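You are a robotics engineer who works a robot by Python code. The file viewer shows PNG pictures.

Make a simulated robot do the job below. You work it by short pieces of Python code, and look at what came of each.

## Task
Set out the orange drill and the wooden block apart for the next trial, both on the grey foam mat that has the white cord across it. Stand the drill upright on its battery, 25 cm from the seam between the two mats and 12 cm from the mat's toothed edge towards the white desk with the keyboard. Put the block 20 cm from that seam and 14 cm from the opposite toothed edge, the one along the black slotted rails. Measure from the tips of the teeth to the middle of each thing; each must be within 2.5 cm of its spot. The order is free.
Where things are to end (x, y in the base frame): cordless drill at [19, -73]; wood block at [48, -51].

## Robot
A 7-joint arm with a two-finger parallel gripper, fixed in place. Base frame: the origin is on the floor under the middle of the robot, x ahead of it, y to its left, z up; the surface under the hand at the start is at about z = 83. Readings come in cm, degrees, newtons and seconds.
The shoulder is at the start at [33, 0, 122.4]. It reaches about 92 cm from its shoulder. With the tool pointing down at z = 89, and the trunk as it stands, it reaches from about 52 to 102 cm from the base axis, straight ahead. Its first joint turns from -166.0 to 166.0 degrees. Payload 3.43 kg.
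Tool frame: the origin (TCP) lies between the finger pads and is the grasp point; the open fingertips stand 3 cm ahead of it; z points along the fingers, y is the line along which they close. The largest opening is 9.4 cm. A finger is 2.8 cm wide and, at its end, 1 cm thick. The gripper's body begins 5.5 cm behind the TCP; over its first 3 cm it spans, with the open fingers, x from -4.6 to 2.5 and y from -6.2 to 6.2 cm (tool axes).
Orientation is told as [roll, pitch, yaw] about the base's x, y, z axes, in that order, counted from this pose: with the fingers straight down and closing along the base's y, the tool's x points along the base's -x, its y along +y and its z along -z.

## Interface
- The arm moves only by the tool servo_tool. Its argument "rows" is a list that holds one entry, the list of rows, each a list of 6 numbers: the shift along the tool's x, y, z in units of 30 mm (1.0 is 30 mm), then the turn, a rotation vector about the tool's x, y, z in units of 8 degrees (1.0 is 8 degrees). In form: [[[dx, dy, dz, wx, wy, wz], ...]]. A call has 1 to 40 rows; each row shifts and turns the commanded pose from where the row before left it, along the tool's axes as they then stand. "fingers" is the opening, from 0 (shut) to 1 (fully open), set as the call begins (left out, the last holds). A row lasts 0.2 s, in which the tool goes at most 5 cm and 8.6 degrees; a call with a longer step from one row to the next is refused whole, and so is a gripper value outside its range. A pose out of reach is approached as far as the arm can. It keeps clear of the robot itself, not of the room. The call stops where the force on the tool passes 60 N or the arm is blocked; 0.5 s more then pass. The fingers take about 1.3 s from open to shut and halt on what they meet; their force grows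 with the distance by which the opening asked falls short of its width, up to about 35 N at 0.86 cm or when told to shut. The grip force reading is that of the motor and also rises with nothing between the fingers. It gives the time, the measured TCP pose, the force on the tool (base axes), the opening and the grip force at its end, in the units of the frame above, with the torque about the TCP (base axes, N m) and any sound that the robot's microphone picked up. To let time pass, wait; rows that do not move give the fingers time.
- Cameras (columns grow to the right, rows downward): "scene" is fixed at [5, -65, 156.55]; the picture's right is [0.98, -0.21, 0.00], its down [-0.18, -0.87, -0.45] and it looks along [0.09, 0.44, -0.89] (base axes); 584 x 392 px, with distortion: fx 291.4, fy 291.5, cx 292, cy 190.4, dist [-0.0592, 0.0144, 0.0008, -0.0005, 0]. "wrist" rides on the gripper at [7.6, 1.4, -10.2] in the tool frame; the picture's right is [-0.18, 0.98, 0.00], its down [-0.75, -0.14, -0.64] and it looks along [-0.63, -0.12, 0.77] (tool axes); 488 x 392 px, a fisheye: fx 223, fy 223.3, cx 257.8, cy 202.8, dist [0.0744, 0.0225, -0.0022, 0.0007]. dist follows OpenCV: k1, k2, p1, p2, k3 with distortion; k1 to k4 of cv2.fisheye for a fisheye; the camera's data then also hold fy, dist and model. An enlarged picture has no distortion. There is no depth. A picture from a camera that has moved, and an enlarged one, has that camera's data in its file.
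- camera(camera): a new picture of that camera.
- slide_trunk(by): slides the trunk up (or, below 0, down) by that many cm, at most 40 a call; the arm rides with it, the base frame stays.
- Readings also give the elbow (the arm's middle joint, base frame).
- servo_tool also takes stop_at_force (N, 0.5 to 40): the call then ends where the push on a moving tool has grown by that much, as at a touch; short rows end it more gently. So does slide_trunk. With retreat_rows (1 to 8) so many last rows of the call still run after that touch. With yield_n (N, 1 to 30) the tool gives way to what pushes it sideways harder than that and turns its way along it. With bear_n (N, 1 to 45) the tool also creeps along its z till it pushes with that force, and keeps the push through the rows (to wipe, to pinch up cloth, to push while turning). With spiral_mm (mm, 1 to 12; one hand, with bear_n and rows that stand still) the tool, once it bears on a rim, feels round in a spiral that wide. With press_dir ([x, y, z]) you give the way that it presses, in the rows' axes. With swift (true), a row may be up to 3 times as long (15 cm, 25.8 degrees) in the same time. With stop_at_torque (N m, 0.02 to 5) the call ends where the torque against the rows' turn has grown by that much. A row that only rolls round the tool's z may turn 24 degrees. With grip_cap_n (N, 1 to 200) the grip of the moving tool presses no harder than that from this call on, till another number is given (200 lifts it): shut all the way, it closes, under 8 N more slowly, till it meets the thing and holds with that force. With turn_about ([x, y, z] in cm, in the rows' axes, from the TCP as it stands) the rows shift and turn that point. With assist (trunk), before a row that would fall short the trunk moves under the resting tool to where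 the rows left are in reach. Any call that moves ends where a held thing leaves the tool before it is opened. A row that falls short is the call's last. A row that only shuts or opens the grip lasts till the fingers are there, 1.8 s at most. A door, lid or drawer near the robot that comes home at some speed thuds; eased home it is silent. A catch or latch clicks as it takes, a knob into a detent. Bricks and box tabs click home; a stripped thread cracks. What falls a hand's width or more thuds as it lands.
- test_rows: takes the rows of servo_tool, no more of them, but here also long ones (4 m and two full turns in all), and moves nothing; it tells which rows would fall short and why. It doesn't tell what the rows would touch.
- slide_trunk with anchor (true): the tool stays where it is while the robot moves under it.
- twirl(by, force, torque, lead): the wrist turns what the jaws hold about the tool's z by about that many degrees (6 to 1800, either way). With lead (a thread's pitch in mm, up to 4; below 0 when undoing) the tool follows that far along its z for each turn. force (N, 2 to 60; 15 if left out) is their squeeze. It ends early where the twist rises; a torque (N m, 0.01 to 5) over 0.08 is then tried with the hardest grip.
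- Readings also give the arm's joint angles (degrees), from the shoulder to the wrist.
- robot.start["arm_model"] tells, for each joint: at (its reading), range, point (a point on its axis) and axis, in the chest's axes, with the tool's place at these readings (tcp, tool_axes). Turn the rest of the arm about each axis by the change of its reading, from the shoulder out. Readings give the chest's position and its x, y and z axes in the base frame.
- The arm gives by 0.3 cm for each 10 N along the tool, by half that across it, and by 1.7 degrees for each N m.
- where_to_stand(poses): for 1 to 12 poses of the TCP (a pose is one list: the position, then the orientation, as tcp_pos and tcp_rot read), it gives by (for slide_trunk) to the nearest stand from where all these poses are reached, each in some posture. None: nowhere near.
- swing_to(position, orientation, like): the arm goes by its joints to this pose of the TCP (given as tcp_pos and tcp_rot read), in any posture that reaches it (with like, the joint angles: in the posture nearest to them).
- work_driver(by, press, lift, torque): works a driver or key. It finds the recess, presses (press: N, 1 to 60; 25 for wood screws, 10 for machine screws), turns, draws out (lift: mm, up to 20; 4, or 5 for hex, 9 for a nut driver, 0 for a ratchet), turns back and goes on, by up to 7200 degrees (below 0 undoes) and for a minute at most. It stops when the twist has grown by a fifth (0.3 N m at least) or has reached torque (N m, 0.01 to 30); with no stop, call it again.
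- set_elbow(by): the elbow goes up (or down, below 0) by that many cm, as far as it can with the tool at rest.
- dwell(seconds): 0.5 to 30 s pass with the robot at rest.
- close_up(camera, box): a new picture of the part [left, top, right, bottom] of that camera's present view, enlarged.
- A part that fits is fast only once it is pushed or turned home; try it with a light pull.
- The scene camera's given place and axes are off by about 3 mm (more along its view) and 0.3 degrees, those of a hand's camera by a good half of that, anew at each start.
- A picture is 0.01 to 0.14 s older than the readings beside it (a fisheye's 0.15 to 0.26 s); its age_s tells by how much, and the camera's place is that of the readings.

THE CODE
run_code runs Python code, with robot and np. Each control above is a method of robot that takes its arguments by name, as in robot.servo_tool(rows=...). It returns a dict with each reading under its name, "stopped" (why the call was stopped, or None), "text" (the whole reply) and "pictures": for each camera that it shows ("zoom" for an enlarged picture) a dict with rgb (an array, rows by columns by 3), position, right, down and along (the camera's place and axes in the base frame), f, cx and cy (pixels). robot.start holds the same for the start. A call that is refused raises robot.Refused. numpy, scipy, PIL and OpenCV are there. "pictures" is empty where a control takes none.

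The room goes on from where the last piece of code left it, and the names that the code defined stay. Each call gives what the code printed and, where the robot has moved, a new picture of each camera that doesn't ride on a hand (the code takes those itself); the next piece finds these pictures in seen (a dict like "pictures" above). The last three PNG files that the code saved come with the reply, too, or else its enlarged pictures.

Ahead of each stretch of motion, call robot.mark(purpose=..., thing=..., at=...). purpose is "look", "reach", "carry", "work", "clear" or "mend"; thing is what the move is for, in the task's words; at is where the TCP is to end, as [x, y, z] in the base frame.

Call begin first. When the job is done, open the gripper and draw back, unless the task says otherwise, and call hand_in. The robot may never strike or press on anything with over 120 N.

Request:
begin()

```text
The code runs in /workdir/runs/start0.
time_s: 0.0
tcp_pos: [-1.36, -47.31, 122.09]
tcp_rot: [0.0, 0.0, 0.0]
wrist_force: [0.5, 0.6, -0.7]
ft_torque: [-0.01, -0.01, 0.0]
finger_gap: 9.39
grasp_force: 0.0
joint angles: [88.8, 110.9, 82.6, 83.2, 69.8, 99.3, 5.0]
elbow: [29.83, -34.39, 136.15]
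trunk travel left (down, up): [-41.9, 19.1]
chest position: [33.09, -0.0, 122.35]
chest axes: [[1.0, -0.0002, 0.0], [0.0002, 1.0, 0.0001], [0.0, -0.0001, 1.0]]
at 0 s; pictures: scene
```

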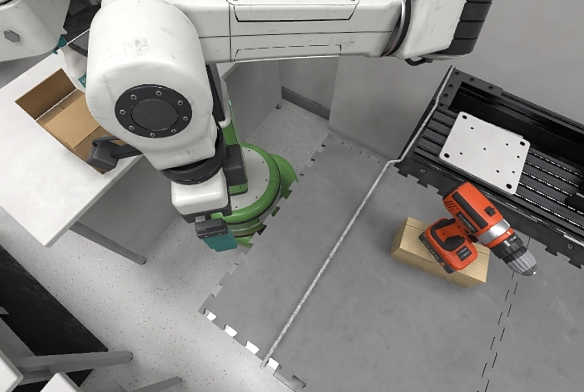

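```python
from PIL import Image
import cv2
print(robot.start.keys())
print(robot.start['arm_model'])
s=robot.camera(camera='scene')['pictures']['scene']
print({k:v for k,v in s.items() if k!='rgb'})
Image.fromarray(s['rgb']).resize((1752,1176),Image.LANCZOS).save('s.png')
z=robot.close_up(camera='scene',box=[380,160,560,300])['pictures']['zoom']
print({k:v for k,v in z.items() if k!='rgb'}, z['rgb'].shape)
Image.fromarray(z['rgb']).save('z.png')
w=robot.camera(camera='wrist')['pictures']['wrist']
print({k:v for k,v in w.items() if k!='rgb'})
Image.fromarray(w['rgb']).resize((976,784),Image.LANCZOS).save('w.png')
```

```text
dict_keys(['stopped', 'text', 'time_s', 'tcp_pos', 'tcp_rot', 'wrist_force', 'ft_torque', 'finger_gap', 'grasp_force', 'joint angles', 'elbow', 'trunk travel left (down, up)', 'chest position', 'chest axes', 'pictures', 'arm_model'])
{'at': [88.8, 110.93, 82.62, 83.23, 69.79, 99.26, 4.98], 'range': [[-164.0, 164.0], [-66.0, 124.0], [-147.0, 147.0], [2.0, 147.0], [-164.0, 164.0], [-115.0, 115.0], [-172.0, 172.0]], 'point': [[0.0, 0.01, 10.02], [0.0, 0.01, 0.02], [0.21, -10.38, 4.0], [-3.0, -34.53, 13.73], [-12.84, -38.92, 16.71], [-34.28, -47.26, 20.31], [-34.28, -47.26, 13.31]], 'axis': [[0.0, -0.0001, -1.0], [-0.9998, -0.021, 0.0], [0.0196, -0.9338, 0.3574], [-0.1209, -0.357, -0.9262], [-0.9832, -0.0851, 0.1612], [0.0862, -0.9963, -0.0002], [-0.0002, 0.0002, -1.0]], 'slides': [False, False, False, False, False, False, False], 'tcp': [-34.29, -47.26, -0.19], 'tool_axes': [[-1.0, 0.0006, 0.0002], [0.0006, 1.0, 0.0002], [-0.0002, 0.0002, -1.0]]}
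{'position': array([  5.  , -65.  , 156.55]), 'right': array([ 0.9786, -0.2057,  0.    ]), 'down': array([-0.1833, -0.8722, -0.4536]), 'along': array([ 0.0933,  0.4439, -0.8912]), 'f': 291.4, 'cx': 292.0, 'cy': 190.4, 'fy': 291.5, 'dist': array([-0.0592,  0.0144,  0.0008, -0.0005,  0.    ]), 'model': 'radial', 'age_s': 0.081}
{'position': array([  5.  , -65.  , 156.55]), 'right': array([ 0.9786, -0.2057,  0.    ]), 'down': array([-0.1833, -0.8722, -0.4536]), 'along': array([ 0.0933,  0.4439, -0.8912]), 'f': 777.3, 'cx': -201.8, 'cy': 85.3, 'age_s': 0.081} (391, 584, 3)
{'position': array([ -8.83, -45.83, 132.3 ]), 'right': array([ 0.1862,  0.9826, -0.001 ]), 'down': array([ 0.7543, -0.1423,  0.6409]), 'along': array([ 0.6295, -0.12  , -0.7676]), 'f': 223.0, 'cx': 257.8, 'cy': 202.8, 'fy': 223.3, 'dist': array([ 0.0744,  0.0225, -0.0022,  0.0007]), 'model': 'fisheye', 'age_s': 0.167}
at 0 s; pictures: s.png, z.png, w.png
```

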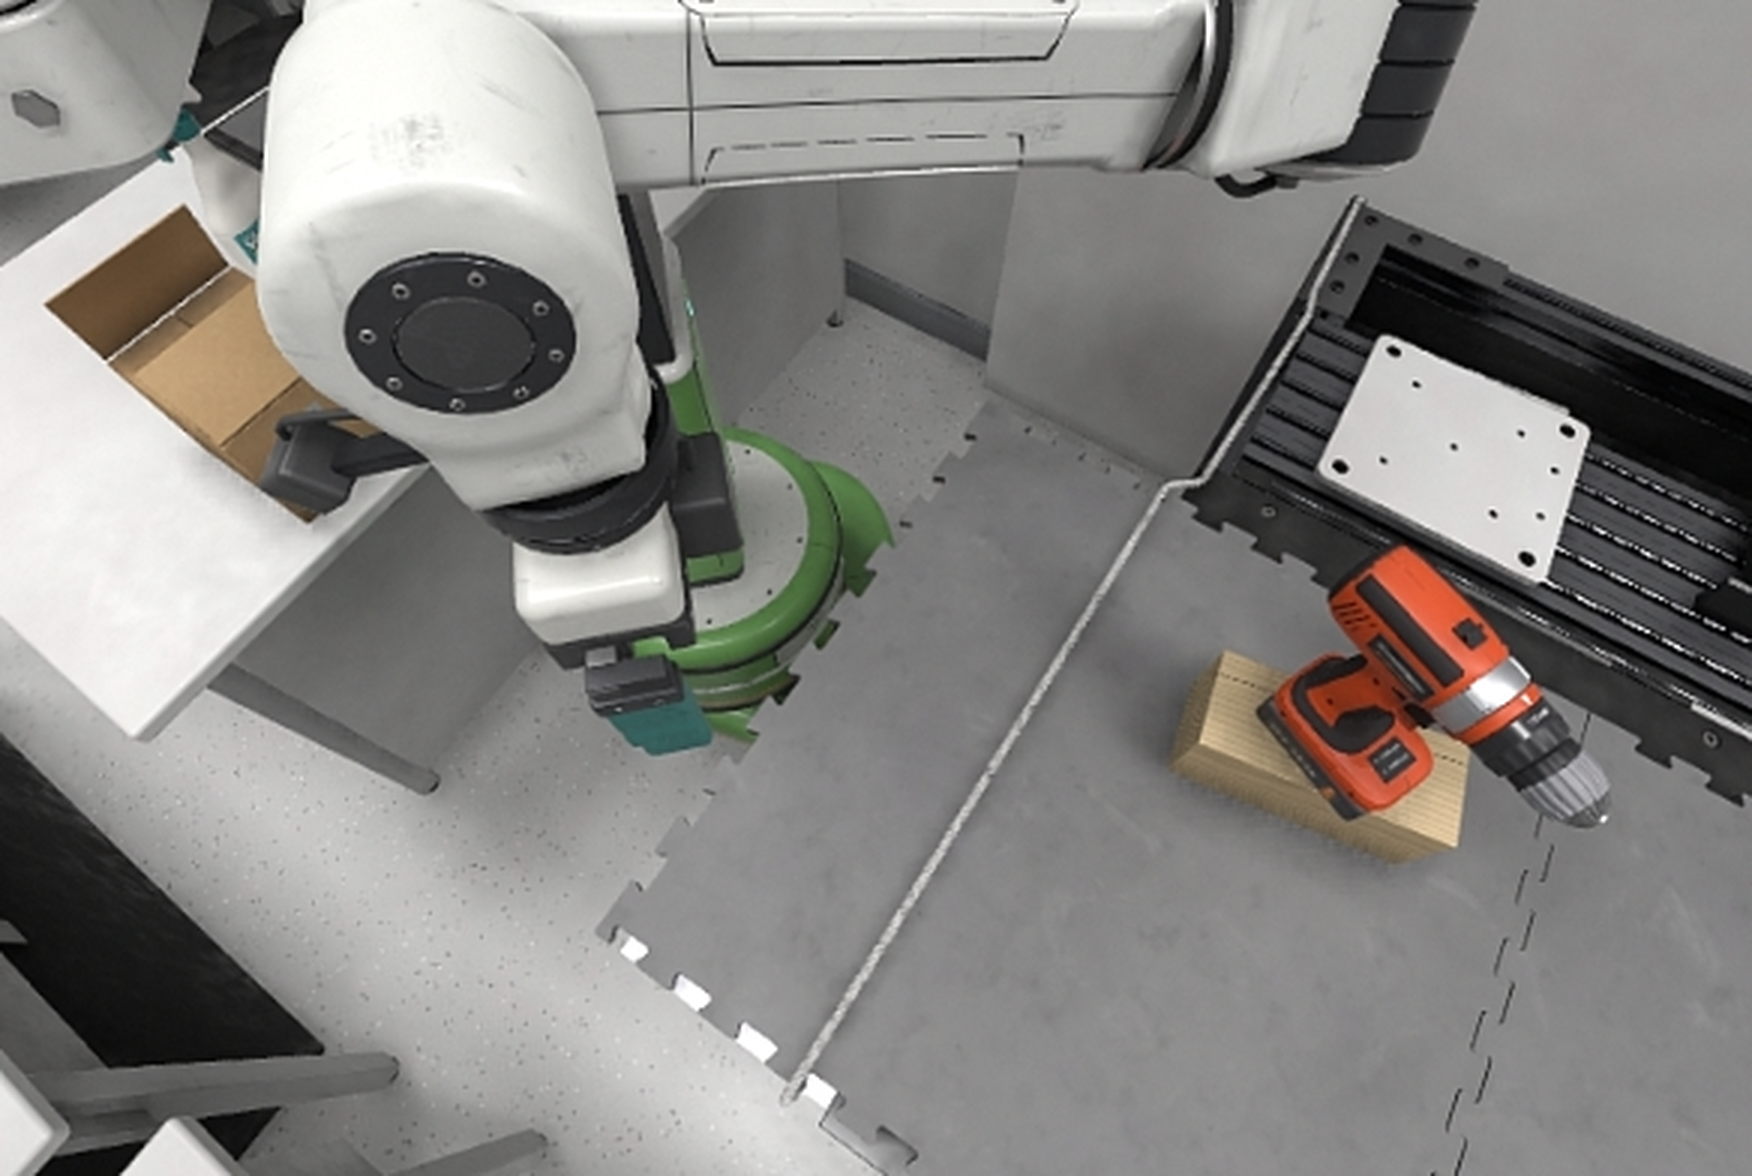

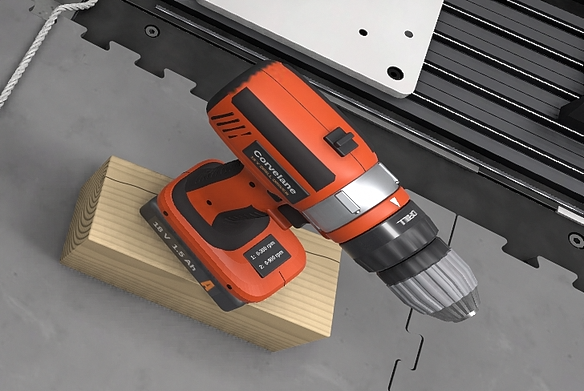

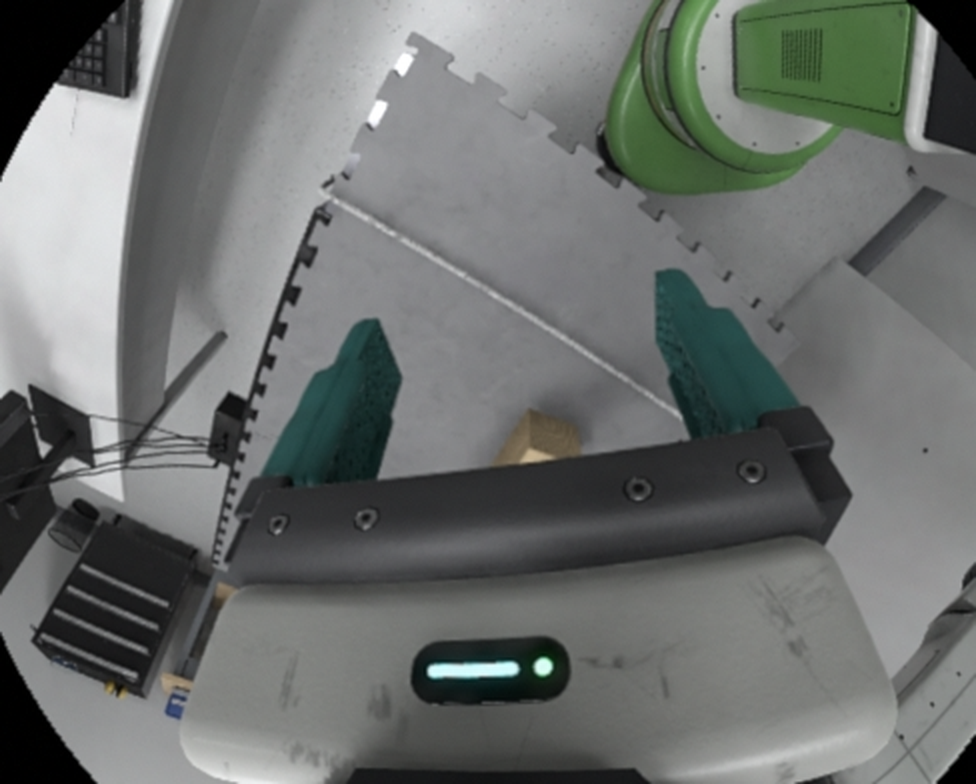

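```python
def ray(c,u,v):
    K=np.array([[c['f'],0,c['cx']],[0,c.get('fy',c['f']),c['cy']],[0,0,1.]])
    p=np.array([[[u,v]]],float)
    m=c.get('model')
    if m=='fisheye': q=cv2.fisheye.undistortPoints(p,K,np.array(c['dist'],float))[0,0]
    elif m=='radial': q=cv2.undistortPoints(p,K,np.array(c['dist'],float))[0,0]
    else: q=np.array([(u-c['cx'])/c['f'],(v-c['cy'])/c['f']])
    d=q[0]*np.array(c['right'])+q[1]*np.array(c['down'])+np.array(c['along'])
    return np.array(c['position'],float),d/np.linalg.norm(d)
def onz(c,u,v,z):
    o,d=ray(c,u,v); return o+d*(z-o[2])/d[2]
def proj(c,P):
    P=np.atleast_2d(np.array(P,float))-c['position']
    Q=np.stack([P@c['right'],P@c['down'],P@c['along']],1)
    K=np.array([[c['f'],0,c['cx']],[0,c.get('fy',c['f']),c['cy']],[0,0,1.]])
    m=c.get('model')
    if m=='fisheye': return cv2.fisheye.projectPoints(Q[None],np.zeros(3),np.zeros(3),K,np.array(c['dist'],float))[0][0]
    return cv2.projectPoints(Q,np.zeros(3),np.zeros(3),K,np.array(c['dist'],float) if m=='radial' else None)[0][:,0]
def tri(rs):
    A=np.zeros((3,3));b=np.zeros(3)
    for o,d in rs:
        M=np.eye(3)-np.outer(d,d);A+=M;b+=M@o
    p=np.linalg.solve(A,b)
    return p,[round(float(np.linalg.norm(np.cross(p-o,d))),2) for o,d in rs]
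np.set_printoptions(precision=2,suppress=True)
s0,w0,z0=s,w,z
print('mat corner',tri([ray(s,597/3,932/3),ray(w,413/2,32/2)]))
print('cord end',tri([ray(s,790/3,1098/3),ray(w,322/2,190/2)]))
def zoom(cam,box,name,k=2):
    z=robot.close_up(camera=cam,box=box)['pictures']['zoom']
    im=Image.fromarray(z['rgb']); im.resize((im.width*k,im.height*k),Image.LANCZOS).save(name)
    print(name,z['rgb'].shape)
    return z
za=zoom('scene',[385,205,505,295],'za.png')
zb=zoom('scene',[430,175,550,285],'zb.png')
zw=zoom('wrist',[225,180,315,250],'zw.png')
```

```text
mat corner (array([-16.  , -54.85,  81.05]), [0.04, 0.04])
cord end (array([ -2.68, -69.65,  81.19]), [0.14, 0.14])
za.png (391, 584, 3)
zb.png (391, 584, 3)
zw.png (488, 488, 3)
at 0 s; pictures: za.png, zb.png, zw.png
```

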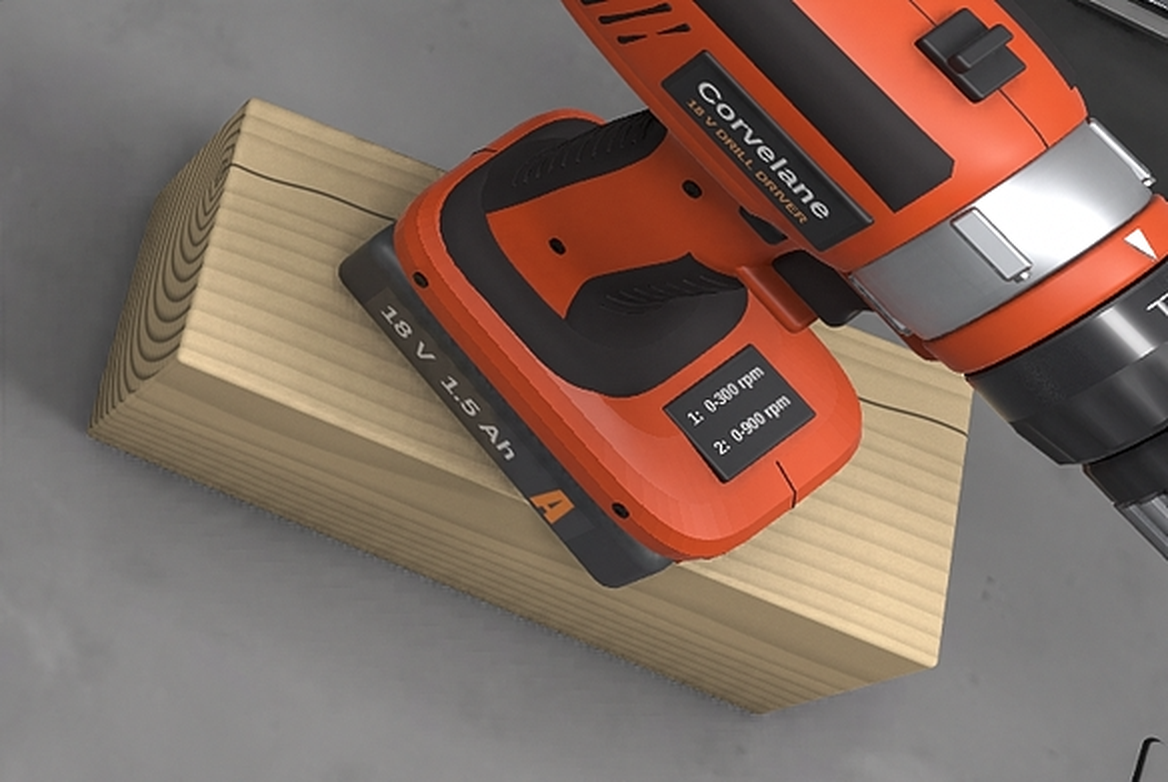

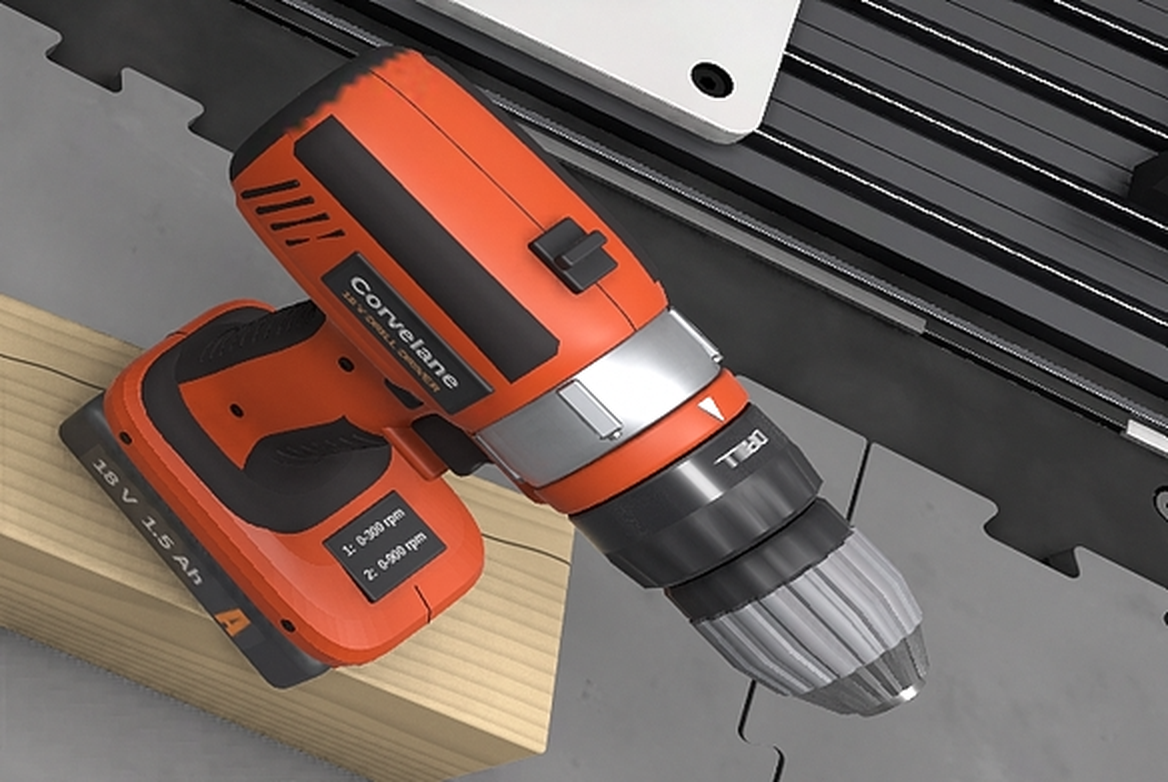

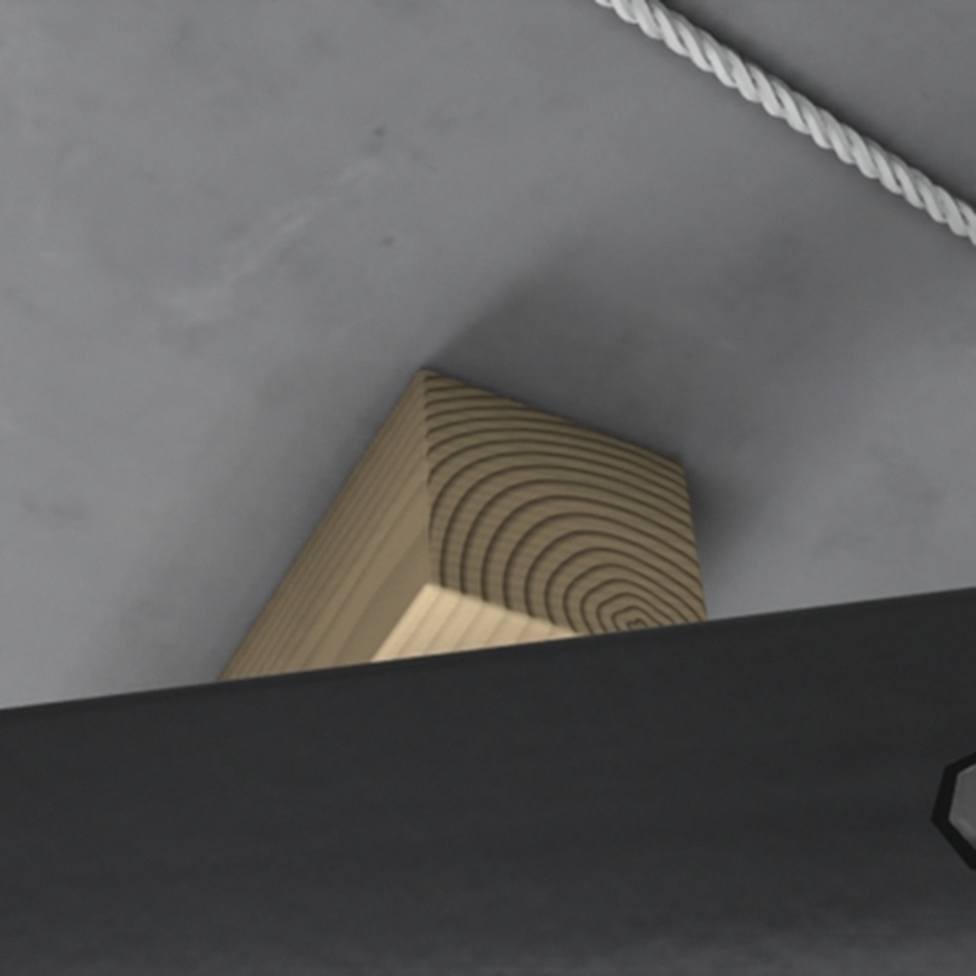

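```python
def R2(c,u,v,k=2): return ray(c,(u+.5)/k-.5,(v+.5)/k-.5)
def Z2(c,u,v,z,k=2): return onz(c,(u+.5)/k-.5,(v+.5)/k-.5,z)
pb=tri([R2(za,88,434),R2(zw,422,368)]);pt=tri([R2(za,180,360),R2(zw,429,584)])
print(pb,pt)
for zm in (pb[0][2],82,83):
    print('zm',zm,Z2(za,88,434,zm),Z2(za,762,716,zm),Z2(za,157,195,zm),Z2(zw,684,466,zm),Z2(zw,422,368,zm))
zt=pt[0][2]
C=np.array([Z2(za,*p,zt) for p in [(180,360),(936,667),(973,375),(249,97)]])
print(C,np.linalg.norm(C-np.roll(C,-1,0),axis=1),C.mean(0))
print('battery bottom',Z2(za,338,275,zt),Z2(za,605,588,zt))
# top view on the mat plane
def topview(c,z,x0,x1,y0,y1,res=10):
    xs=np.arange(x0,x1,1/res);ys=np.arange(y1,y0,-1/res)
    X,Y=np.meshgrid(xs,ys)
    uv=proj(c,np.stack([X.ravel(),Y.ravel(),np.full(X.size,z)],1)).astype(np.float32)
    return cv2.remap(c['rgb'],uv[:,0].reshape(X.shape),uv[:,1].reshape(X.shape),cv2.INTER_CUBIC)
T=topview(s0,81.5,-25,90,-110,-5)
for p in [(19,-73),(48,-51)]:
    cv2.circle(T,(int((p[0]+25)*10),int((-5-p[1])*10)),25,(0,255,0),2)
Image.fromarray(T).save('top.png')
```

```text
(array([ 33.53, -51.86,  81.78]), [0.1, 0.1]) (array([ 33.57, -51.9 ,  90.19]), [0.07, 0.07])
zm 81.78218908817244 [ 33.59 -51.78  81.78] [ 49.95 -63.7   81.78] [ 38.52 -44.9   81.78] [ 38.53 -45.09  81.78] [ 33.45 -51.94  81.78]
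zm 82 [ 33.51 -51.82  82.  ] [ 49.82 -63.7   82.  ] [ 38.42 -44.96  82.  ] [ 38.33 -45.09  82.  ] [ 33.27 -51.91  82.  ]
zm 83 [ 33.13 -52.    83.  ] [ 49.22 -63.72  83.  ] [ 37.97 -45.23  83.  ] [ 37.39 -45.1   83.  ] [ 32.43 -51.79  83.  ]
[[ 33.61 -51.84  90.19]
 [ 49.95 -63.65  90.19]
 [ 54.91 -56.75  90.19]
 [ 38.49 -44.87  90.19]] [20.16  8.5  20.27  8.51] [ 44.24 -54.28  90.19]
battery bottom [ 38.87 -50.45  90.19] [ 42.37 -59.99  90.19]
at 0 s; pictures: top.png
```

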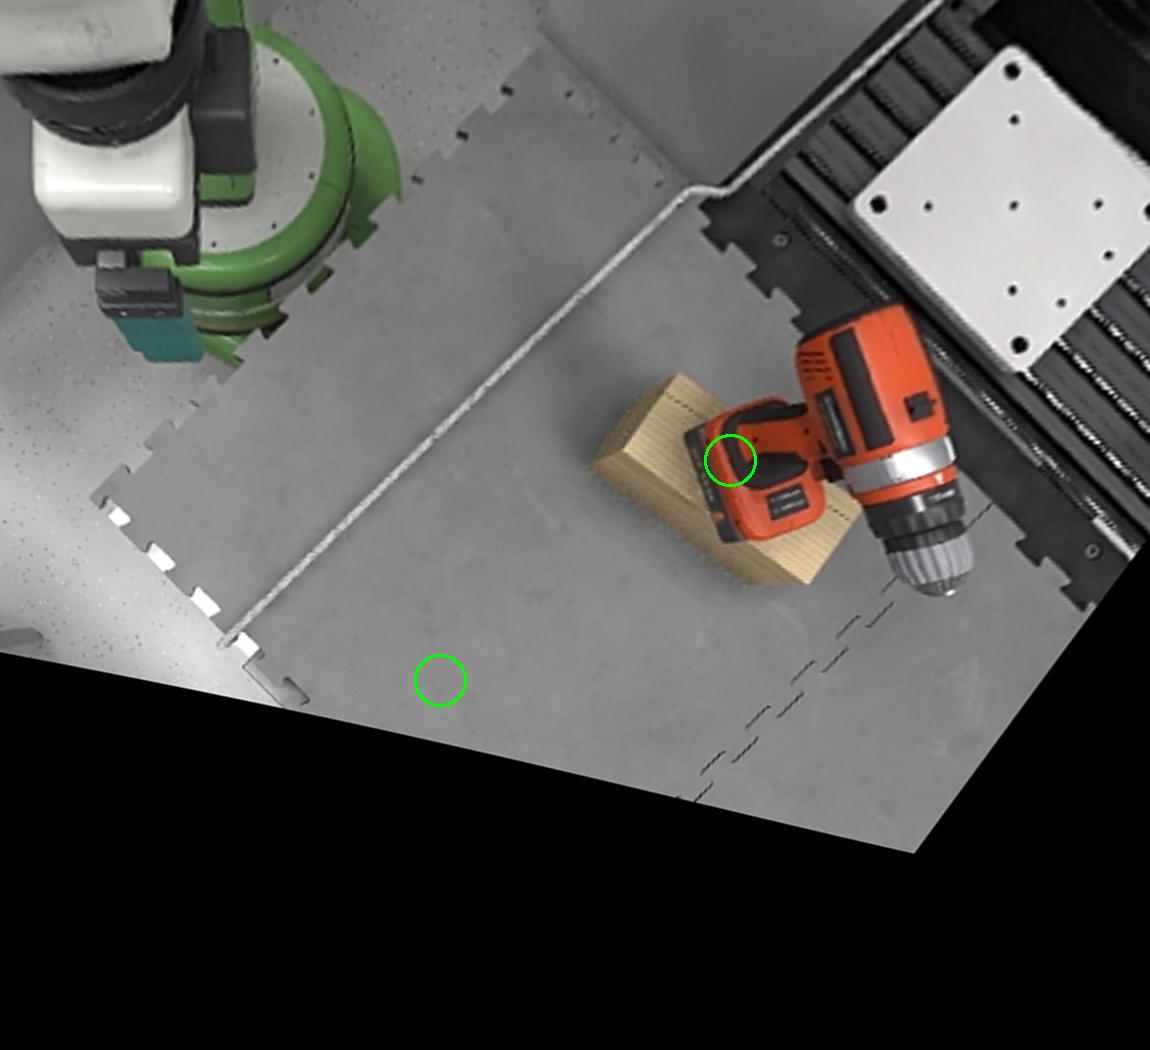

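```python
from scipy.spatial.transform import Rotation as Rot, Slerp
a=Z2(za,342,284,zt);b=Z2(za,596,580,zt)
fw=(b-a)/np.linalg.norm(b-a); nl=np.array([-fw[1],fw[0],0]); print('heading',np.degrees(np.arctan2(fw[1],fw[0])),a,b)
def onplane(r,p,n):
    o,d=r; return o+d*((p-o)@n)/(d@n)
q=onplane(R2(za,520,392),a+0.2*nl,nl);print('orange side',q)
f=Z2(za,835,352,q[2]+0.3);print('far',f,(f-a)@nl)
for wv in (3.0,3.4,3.8):
    print('w',wv)
    for nme,(c,u,v) in dict(toprear=(zb,373,70),topfront=(zb,637,330),tip=(zb,905,697),batfront=(za,793,505),batrear=(za,472,153),switch=(zb,582,245)).items():
        P=onplane(R2(c,u,v),a+wv*nl,nl);print('  ',nme,P,round((P-a)@fw,2))
R0=np.diag([-1.,1,-1])
def RM(rpy): return Rot.from_euler('xyz',rpy,degrees=True).as_matrix()@R0
def rows_from(p0,Rm0,poses):
    rows=[];p=np.array(p0,float);R=Rm0
    for P,Rn in poses:
        rows.append(list(R.T@(P-p)/3.0)+list(np.degrees(Rot.from_matrix(R.T@Rn).as_rotvec())/8.0)); p,R=P,Rn
    return [[float(x) for x in r] for r in rows]
def path(st,way,rpy,vmax=4.0,wmax=7.0,blend=4.0,acc=1.5,turn=(0,1)):
    # smooth path through the way points, corners rounded, eased at both ends
    p0=np.array(st['tcp_pos'],float);Ra=RM(st['tcp_rot']);Rb=RM(rpy)
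    W=[p0]+[np.array(x,float) for x in way];pts=[W[0]]
    for i in range(1,len(W)-1):
        u=W[i]-W[i-1];v=W[i+1]-W[i];lu,lv=np.linalg.norm(u),np.linalg.norm(v)
        A=W[i]-u/lu*min(blend,lu*.5);B=W[i]+v/lv*min(blend,lv*.5)
        for t in np.linspace(0,1,15): pts.append((1-t)**2*A+2*t*(1-t)*W[i]+t*t*B)
    pts.append(W[-1]);pts=np.array(pts)
    S=np.r_[0,np.cumsum(np.linalg.norm(np.diff(pts,axis=0),axis=1))];L=S[-1]
    rv=Rot.from_matrix(Ra.T@Rb).as_rotvec();ang=np.degrees(np.linalg.norm(rv))
    v=min(vmax,wmax*L*(turn[1]-turn[0])/max(ang,1e-6))
    n=1
    while True:
        sp=np.array([min(v,acc*(i+.7),acc*(n-i-.3)) for i in range(n)])
        if sp.sum()>=L: break
        n+=1
    ss=np.cumsum(sp)/sp.sum()*L
    poses=[(np.array([np.interp(x,S,pts[:,k]) for k in range(3)]),Ra@Rot.from_rotvec(rv*np.clip((x/L-turn[0])/(turn[1]-turn[0]),0,1)).as_matrix()) for x in ss]
    return rows_from(p0,Ra,poses)
def show(r): print({k:r[k] for k in ['stopped','time_s','tcp_pos','tcp_rot','wrist_force','ft_torque','finger_gap','grasp_force','joint angles','elbow','chest position']})
st=robot.start
print(robot.test_rows(rows=[rows_from(st['tcp_pos'],RM(st['tcp_rot']),[(np.array(p,float),RM([0,0,y])) for p,y in [((43.5,-53,119),-70),((43.5,-53,106),-70),((43.5,-53,110),-70),((19,-72,110),-70),((19,-72,98),-70),((19,-72,110),-70),((44,-54,102),-36),((44,-54,88),-36),((48,-51,88),-36)]])])['text'])
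```

```text
heading -69.66271177947698 [ 38.88 -50.72  90.19] [ 42.23 -59.75  90.19]
orange side [ 40.71 -55.09  93.25]
far [ 49.13 -55.85  93.55] 7.830276366679858
w 3.0
   toprear [ 40.77 -47.19 110.25] -2.65
   topfront [ 43.77 -55.27 110.22] 5.97
   tip [ 47.22 -64.59 107.69] 15.91
   batfront [ 45.3  -59.42  94.8 ] 10.39
   batrear [ 41.44 -49.    94.73] -0.72
   switch [ 42.96 -53.11 111.  ] 3.66
w 3.4
   toprear [ 41.13 -47.01 109.79] -2.69
   topfront [ 44.16 -55.18 109.75] 6.02
   tip [ 47.65 -64.59 107.19] 16.06
   batfront [ 45.71 -59.36  94.18] 10.48
   batrear [ 41.81 -48.84  94.1 ] -0.74
   switch [ 43.35 -52.99 110.54] 3.68
w 3.8
   toprear [ 41.49 -46.84 109.32] -2.73
   topfront [ 44.55 -55.08 109.28] 6.06
   tip [ 48.07 -64.59 106.7 ] 16.2
   batfront [ 46.12 -59.31  93.55] 10.57
   batrear [ 42.17 -48.68  93.48] -0.77
   switch [ 43.73 -52.87 110.08] 3.7
would fall short: row 4, 5, 6 (row 4: the arm is stretched; short by 2.8 cm and 0.0 degrees; another posture of the arm reaches the last pose; with assist the robot looks for a place from which the rows are in reach)
at 0 s; pictures: scene
```

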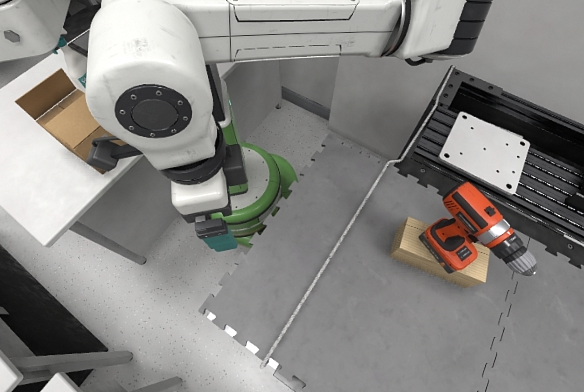

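```python
for tilt in (-15,-20,-25):
  for yend in (-70,-90):
    L=[((42.3,-49,119),tilt,-70),((43.8,-53,106.5),tilt,-70),((43.8,-53,110),tilt,-70),((18.5,-71.5,110),tilt,yend),((18.5,-71.5,98),tilt,yend),((18,-68,110),tilt,yend),((44,-54,104),0,-36),((44,-54,88),0,-36),((48,-51,88),0,-36)]
    print(tilt,yend,robot.test_rows(rows=[rows_from(st['tcp_pos'],RM(st['tcp_rot']),[(np.array(p,float),RM([0,t,y])) for p,t,y in L])])['text'])
rows=path(st,[(28,-48,122),(42.3,-49.2,118)],[0,-20,-69.7],blend=12)
print(len(rows),robot.test_rows(rows=[rows]))
```

```text
-15 -70 every row is in reach
-15 -90 every row is in reach
-20 -70 every row is in reach
-20 -90 every row is in reach
-25 -70 every row is in reach
-25 -90 every row is in reach
14 {'stopped': None, 'text': 'every row is in reach', 'every row is in reach': '', 'pictures': {}}
at 0 s; pictures: scene
```

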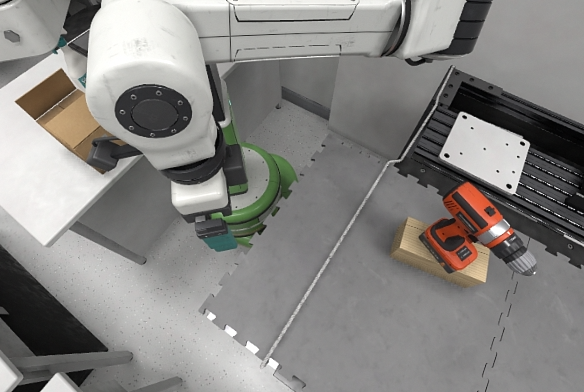

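```python
zp=zoom('wrist',[370,80,488,300],'zp.png')
zq=zoom('scene',[300,0,584,190],'zq.png')
print(tri([ray(s0,987/3,385/3),ray(w0,778/2,320/2)]))
p=onz(s0,987/3,385/3,82);print(p)
for h in (70,82,90,100,110,120): print(h,proj(w0,[p[0],p[1],h])*2,proj(s0,[p[0],p[1],h])*3)
```

```text
zp.png (488, 488, 3)
zq.png (391, 584, 3)
(array([28.42, -9.81, 78.94]), [3.25, 3.25])
[29.15 -8.29 82.  ]
70 [[778.27 306.3 ]] [[975.83 449.11]]
82 [[814.01 344.97]] [[986.99 384.97]]
90 [[842.29 377.33]] [[995.87 333.7 ]]
100 [[883.42 427.42]] [[1009.09  257.01]]
110 [[931.42 490.94]] [[1025.41  161.75]]
120 [[985.89 570.78]] [[1046.04   40.63]]
at 0 s; pictures: zp.png, zq.png
```

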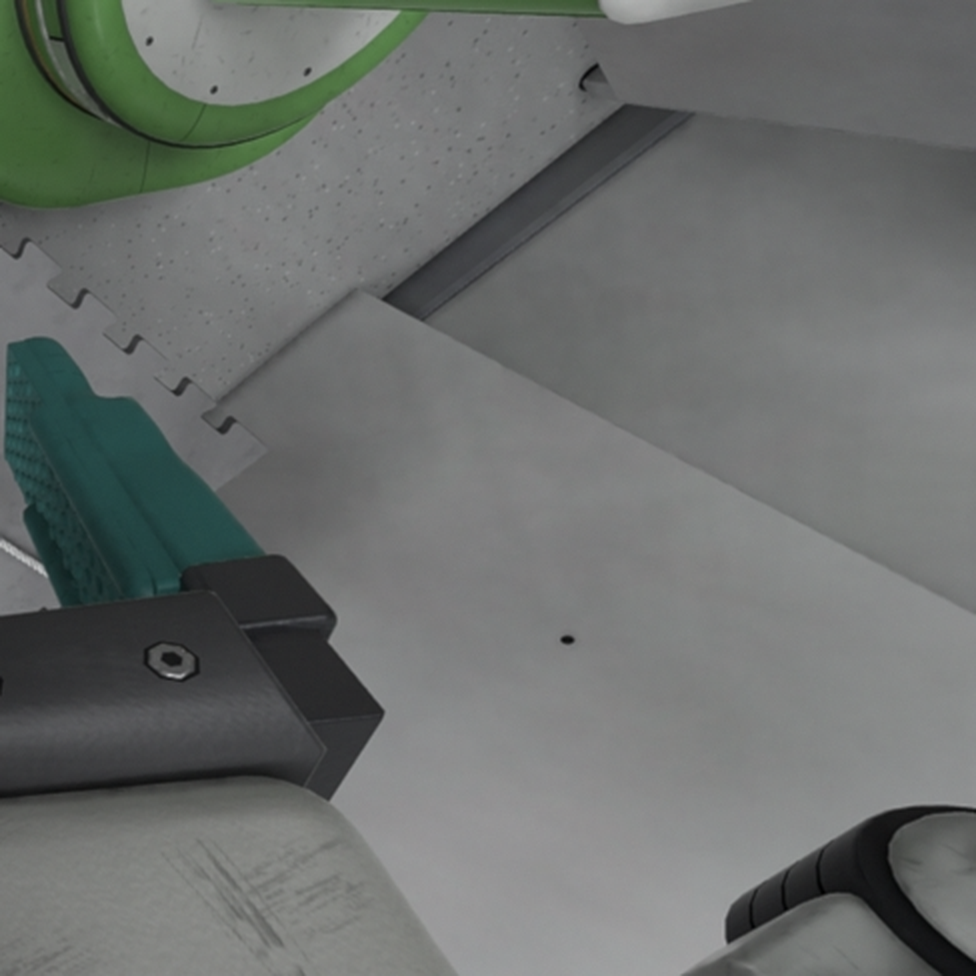

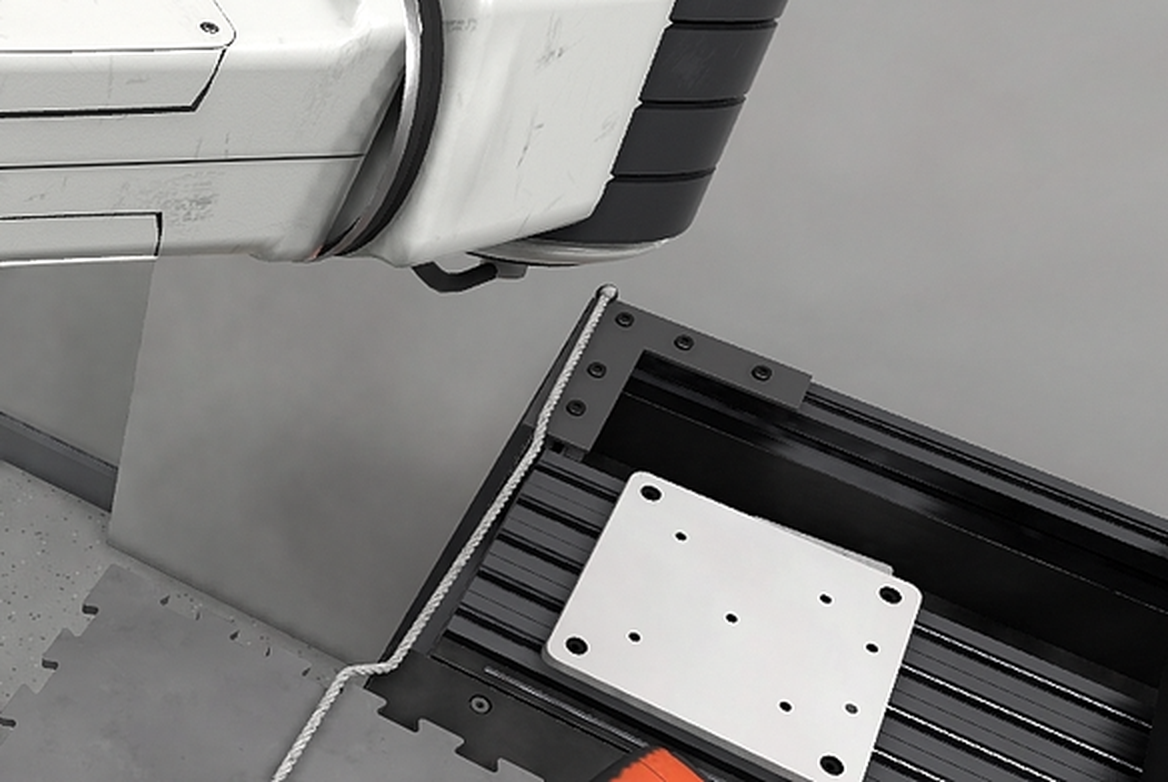

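```python
print(tri([R2(zq,108,542),R2(zp,358,290)]))
print(Z2(zq,108,542,0),Z2(zq,340,665,0),Z2(zp,358,290,0),Z2(zp,218,402,0))
print('mat corner',tri([R2(zq,113,563),R2(zp,269,450)]))
```

```text
(array([55.68, 56.19, -2.22]), [0.1, 0.1])
[55.   54.62  0.  ] [85.85 21.96  0.  ] [54.58 54.38  0.  ] [74.68 32.96  0.  ]
mat corner (array([ 28.6 , -10.41,  82.03]), [0.12, 0.12])
at 0 s; pictures: none, as the robot has not moved
```

```python
robot.mark(purpose='reach',thing='orange drill',at=[43.8,-53.0,106.8])
rows=path(st,[(28,-48,122),(42.5,-49.5,118)],[0,-18,-69.7],blend=12)
r=robot.servo_tool(rows=[rows],fingers=1.0);show(r)
w1=robot.camera(camera='wrist')['pictures']['wrist']
Image.fromarray(w1['rgb']).resize((976,784),Image.LANCZOS).save('w.png')
z1=zoom('wrist',[160,20,360,240],'z1.png')
```

```text
{'stopped': None, 'time_s': 3.3, 'tcp_pos': [42.61, -49.48, 118.02], 'tcp_rot': [-0.1, -17.8, -69.9], 'wrist_force': [-0.1, -0.1, -0.2], 'ft_torque': [0.04, 0.0, 0.03], 'finger_gap': 9.39, 'grasp_force': 0.0, 'joint angles': [26.4, 100.7, 74.3, 121.8, 90.1, 94.1, 101.0], 'elbow': [64.19, -19.27, 130.69], 'chest position': [33.02, -0.03, 122.37]}
z1.png (488, 488, 3)
at 3 s; pictures: scene, w.png, z1.png
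```

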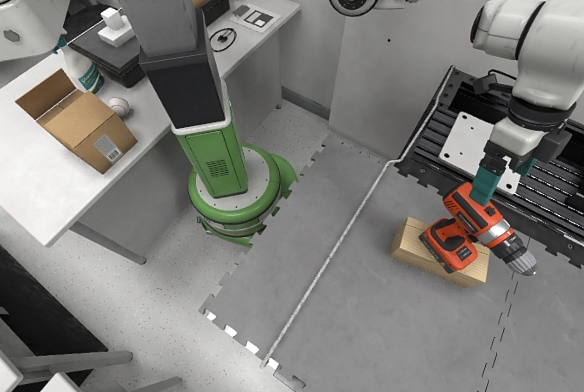

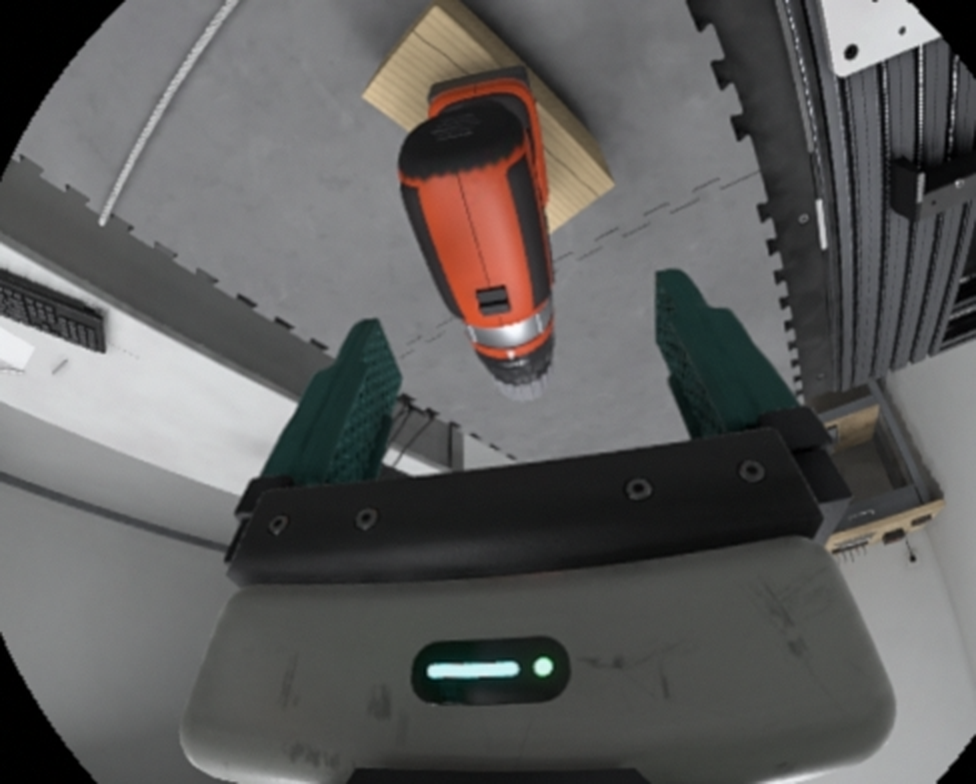

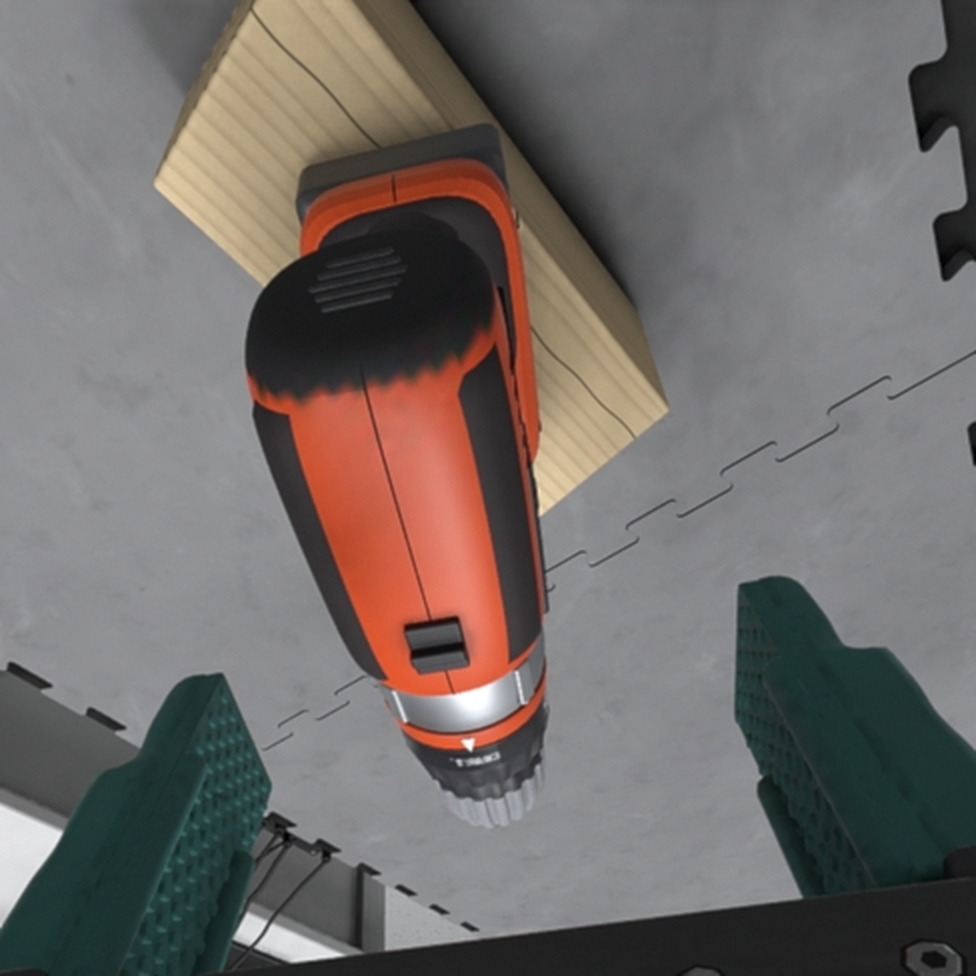

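```python
M=dict(toprear=((zb,373,70),(362,368)),topfront=((zb,637,330),(453,693)),arrow=((zb,722,421),(471,752)),
 blkA=((za,180,360),(154,184)),blkC=((za,973,375),(669,409)),crack1=((za,231,164),(251,9)),crack2=((za,967,436),(635,437)))
PP={}
for k,(A_,B_) in M.items():
    PP[k],e=tri([R2(*A_),R2(z1,*B_)]);print(k,PP[k],e)
d=PP['arrow']-PP['toprear'];print(np.degrees(np.arctan2(d[1],d[0])))
print('wrist-wrist blkA',tri([R2(zw,429,584),R2(z1,154,184)]))
print('bat rear',Z2(z1,303,168,90.3),Z2(z1,495,123,90.3))
T=np.hstack([topview(w1,82,-10,90,-110,-10,8),topview(s0,82,-10,90,-110,-10,8)]).copy()
for p in [(19,-73),(48,-51)]:
  for o in (0,800): cv2.circle(T,(int((p[0]+10)*8)+o,int((-10-p[1])*8)),20,(0,255,0),1)
Image.fromarray(T).save('top.png')
z2=zoom('wrist',[20,60,220,220],'z2.png')
z3=zoom('wrist',[290,0,430,140],'z3.png')
```

```text
toprear [ 40.58 -47.19 110.37] [0.11, 0.11]
topfront [ 43.44 -55.32 110.51] [0.06, 0.06]
arrow [ 44.34 -57.86 110.43] [0.02, 0.02]
blkA [ 33.21 -51.95  91.  ] [0.06, 0.06]
blkC [ 54.1  -56.84  91.15] [0.07, 0.07]
crack1 [ 36.74 -46.95  91.09] [0.01, 0.01]
crack2 [ 53.06 -58.32  91.14] [0.1, 0.1]
-70.5961553926517
wrist-wrist blkA (array([ 33.09, -51.95,  90.64]), [0.07, 0.07])
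bat rear [ 38.19 -50.88  90.3 ] [ 44.65 -48.62  90.3 ]
z2.png (488, 488, 3)
z3.png (488, 488, 3)
at 3 s; pictures: top.png, z2.png, z3.png
```

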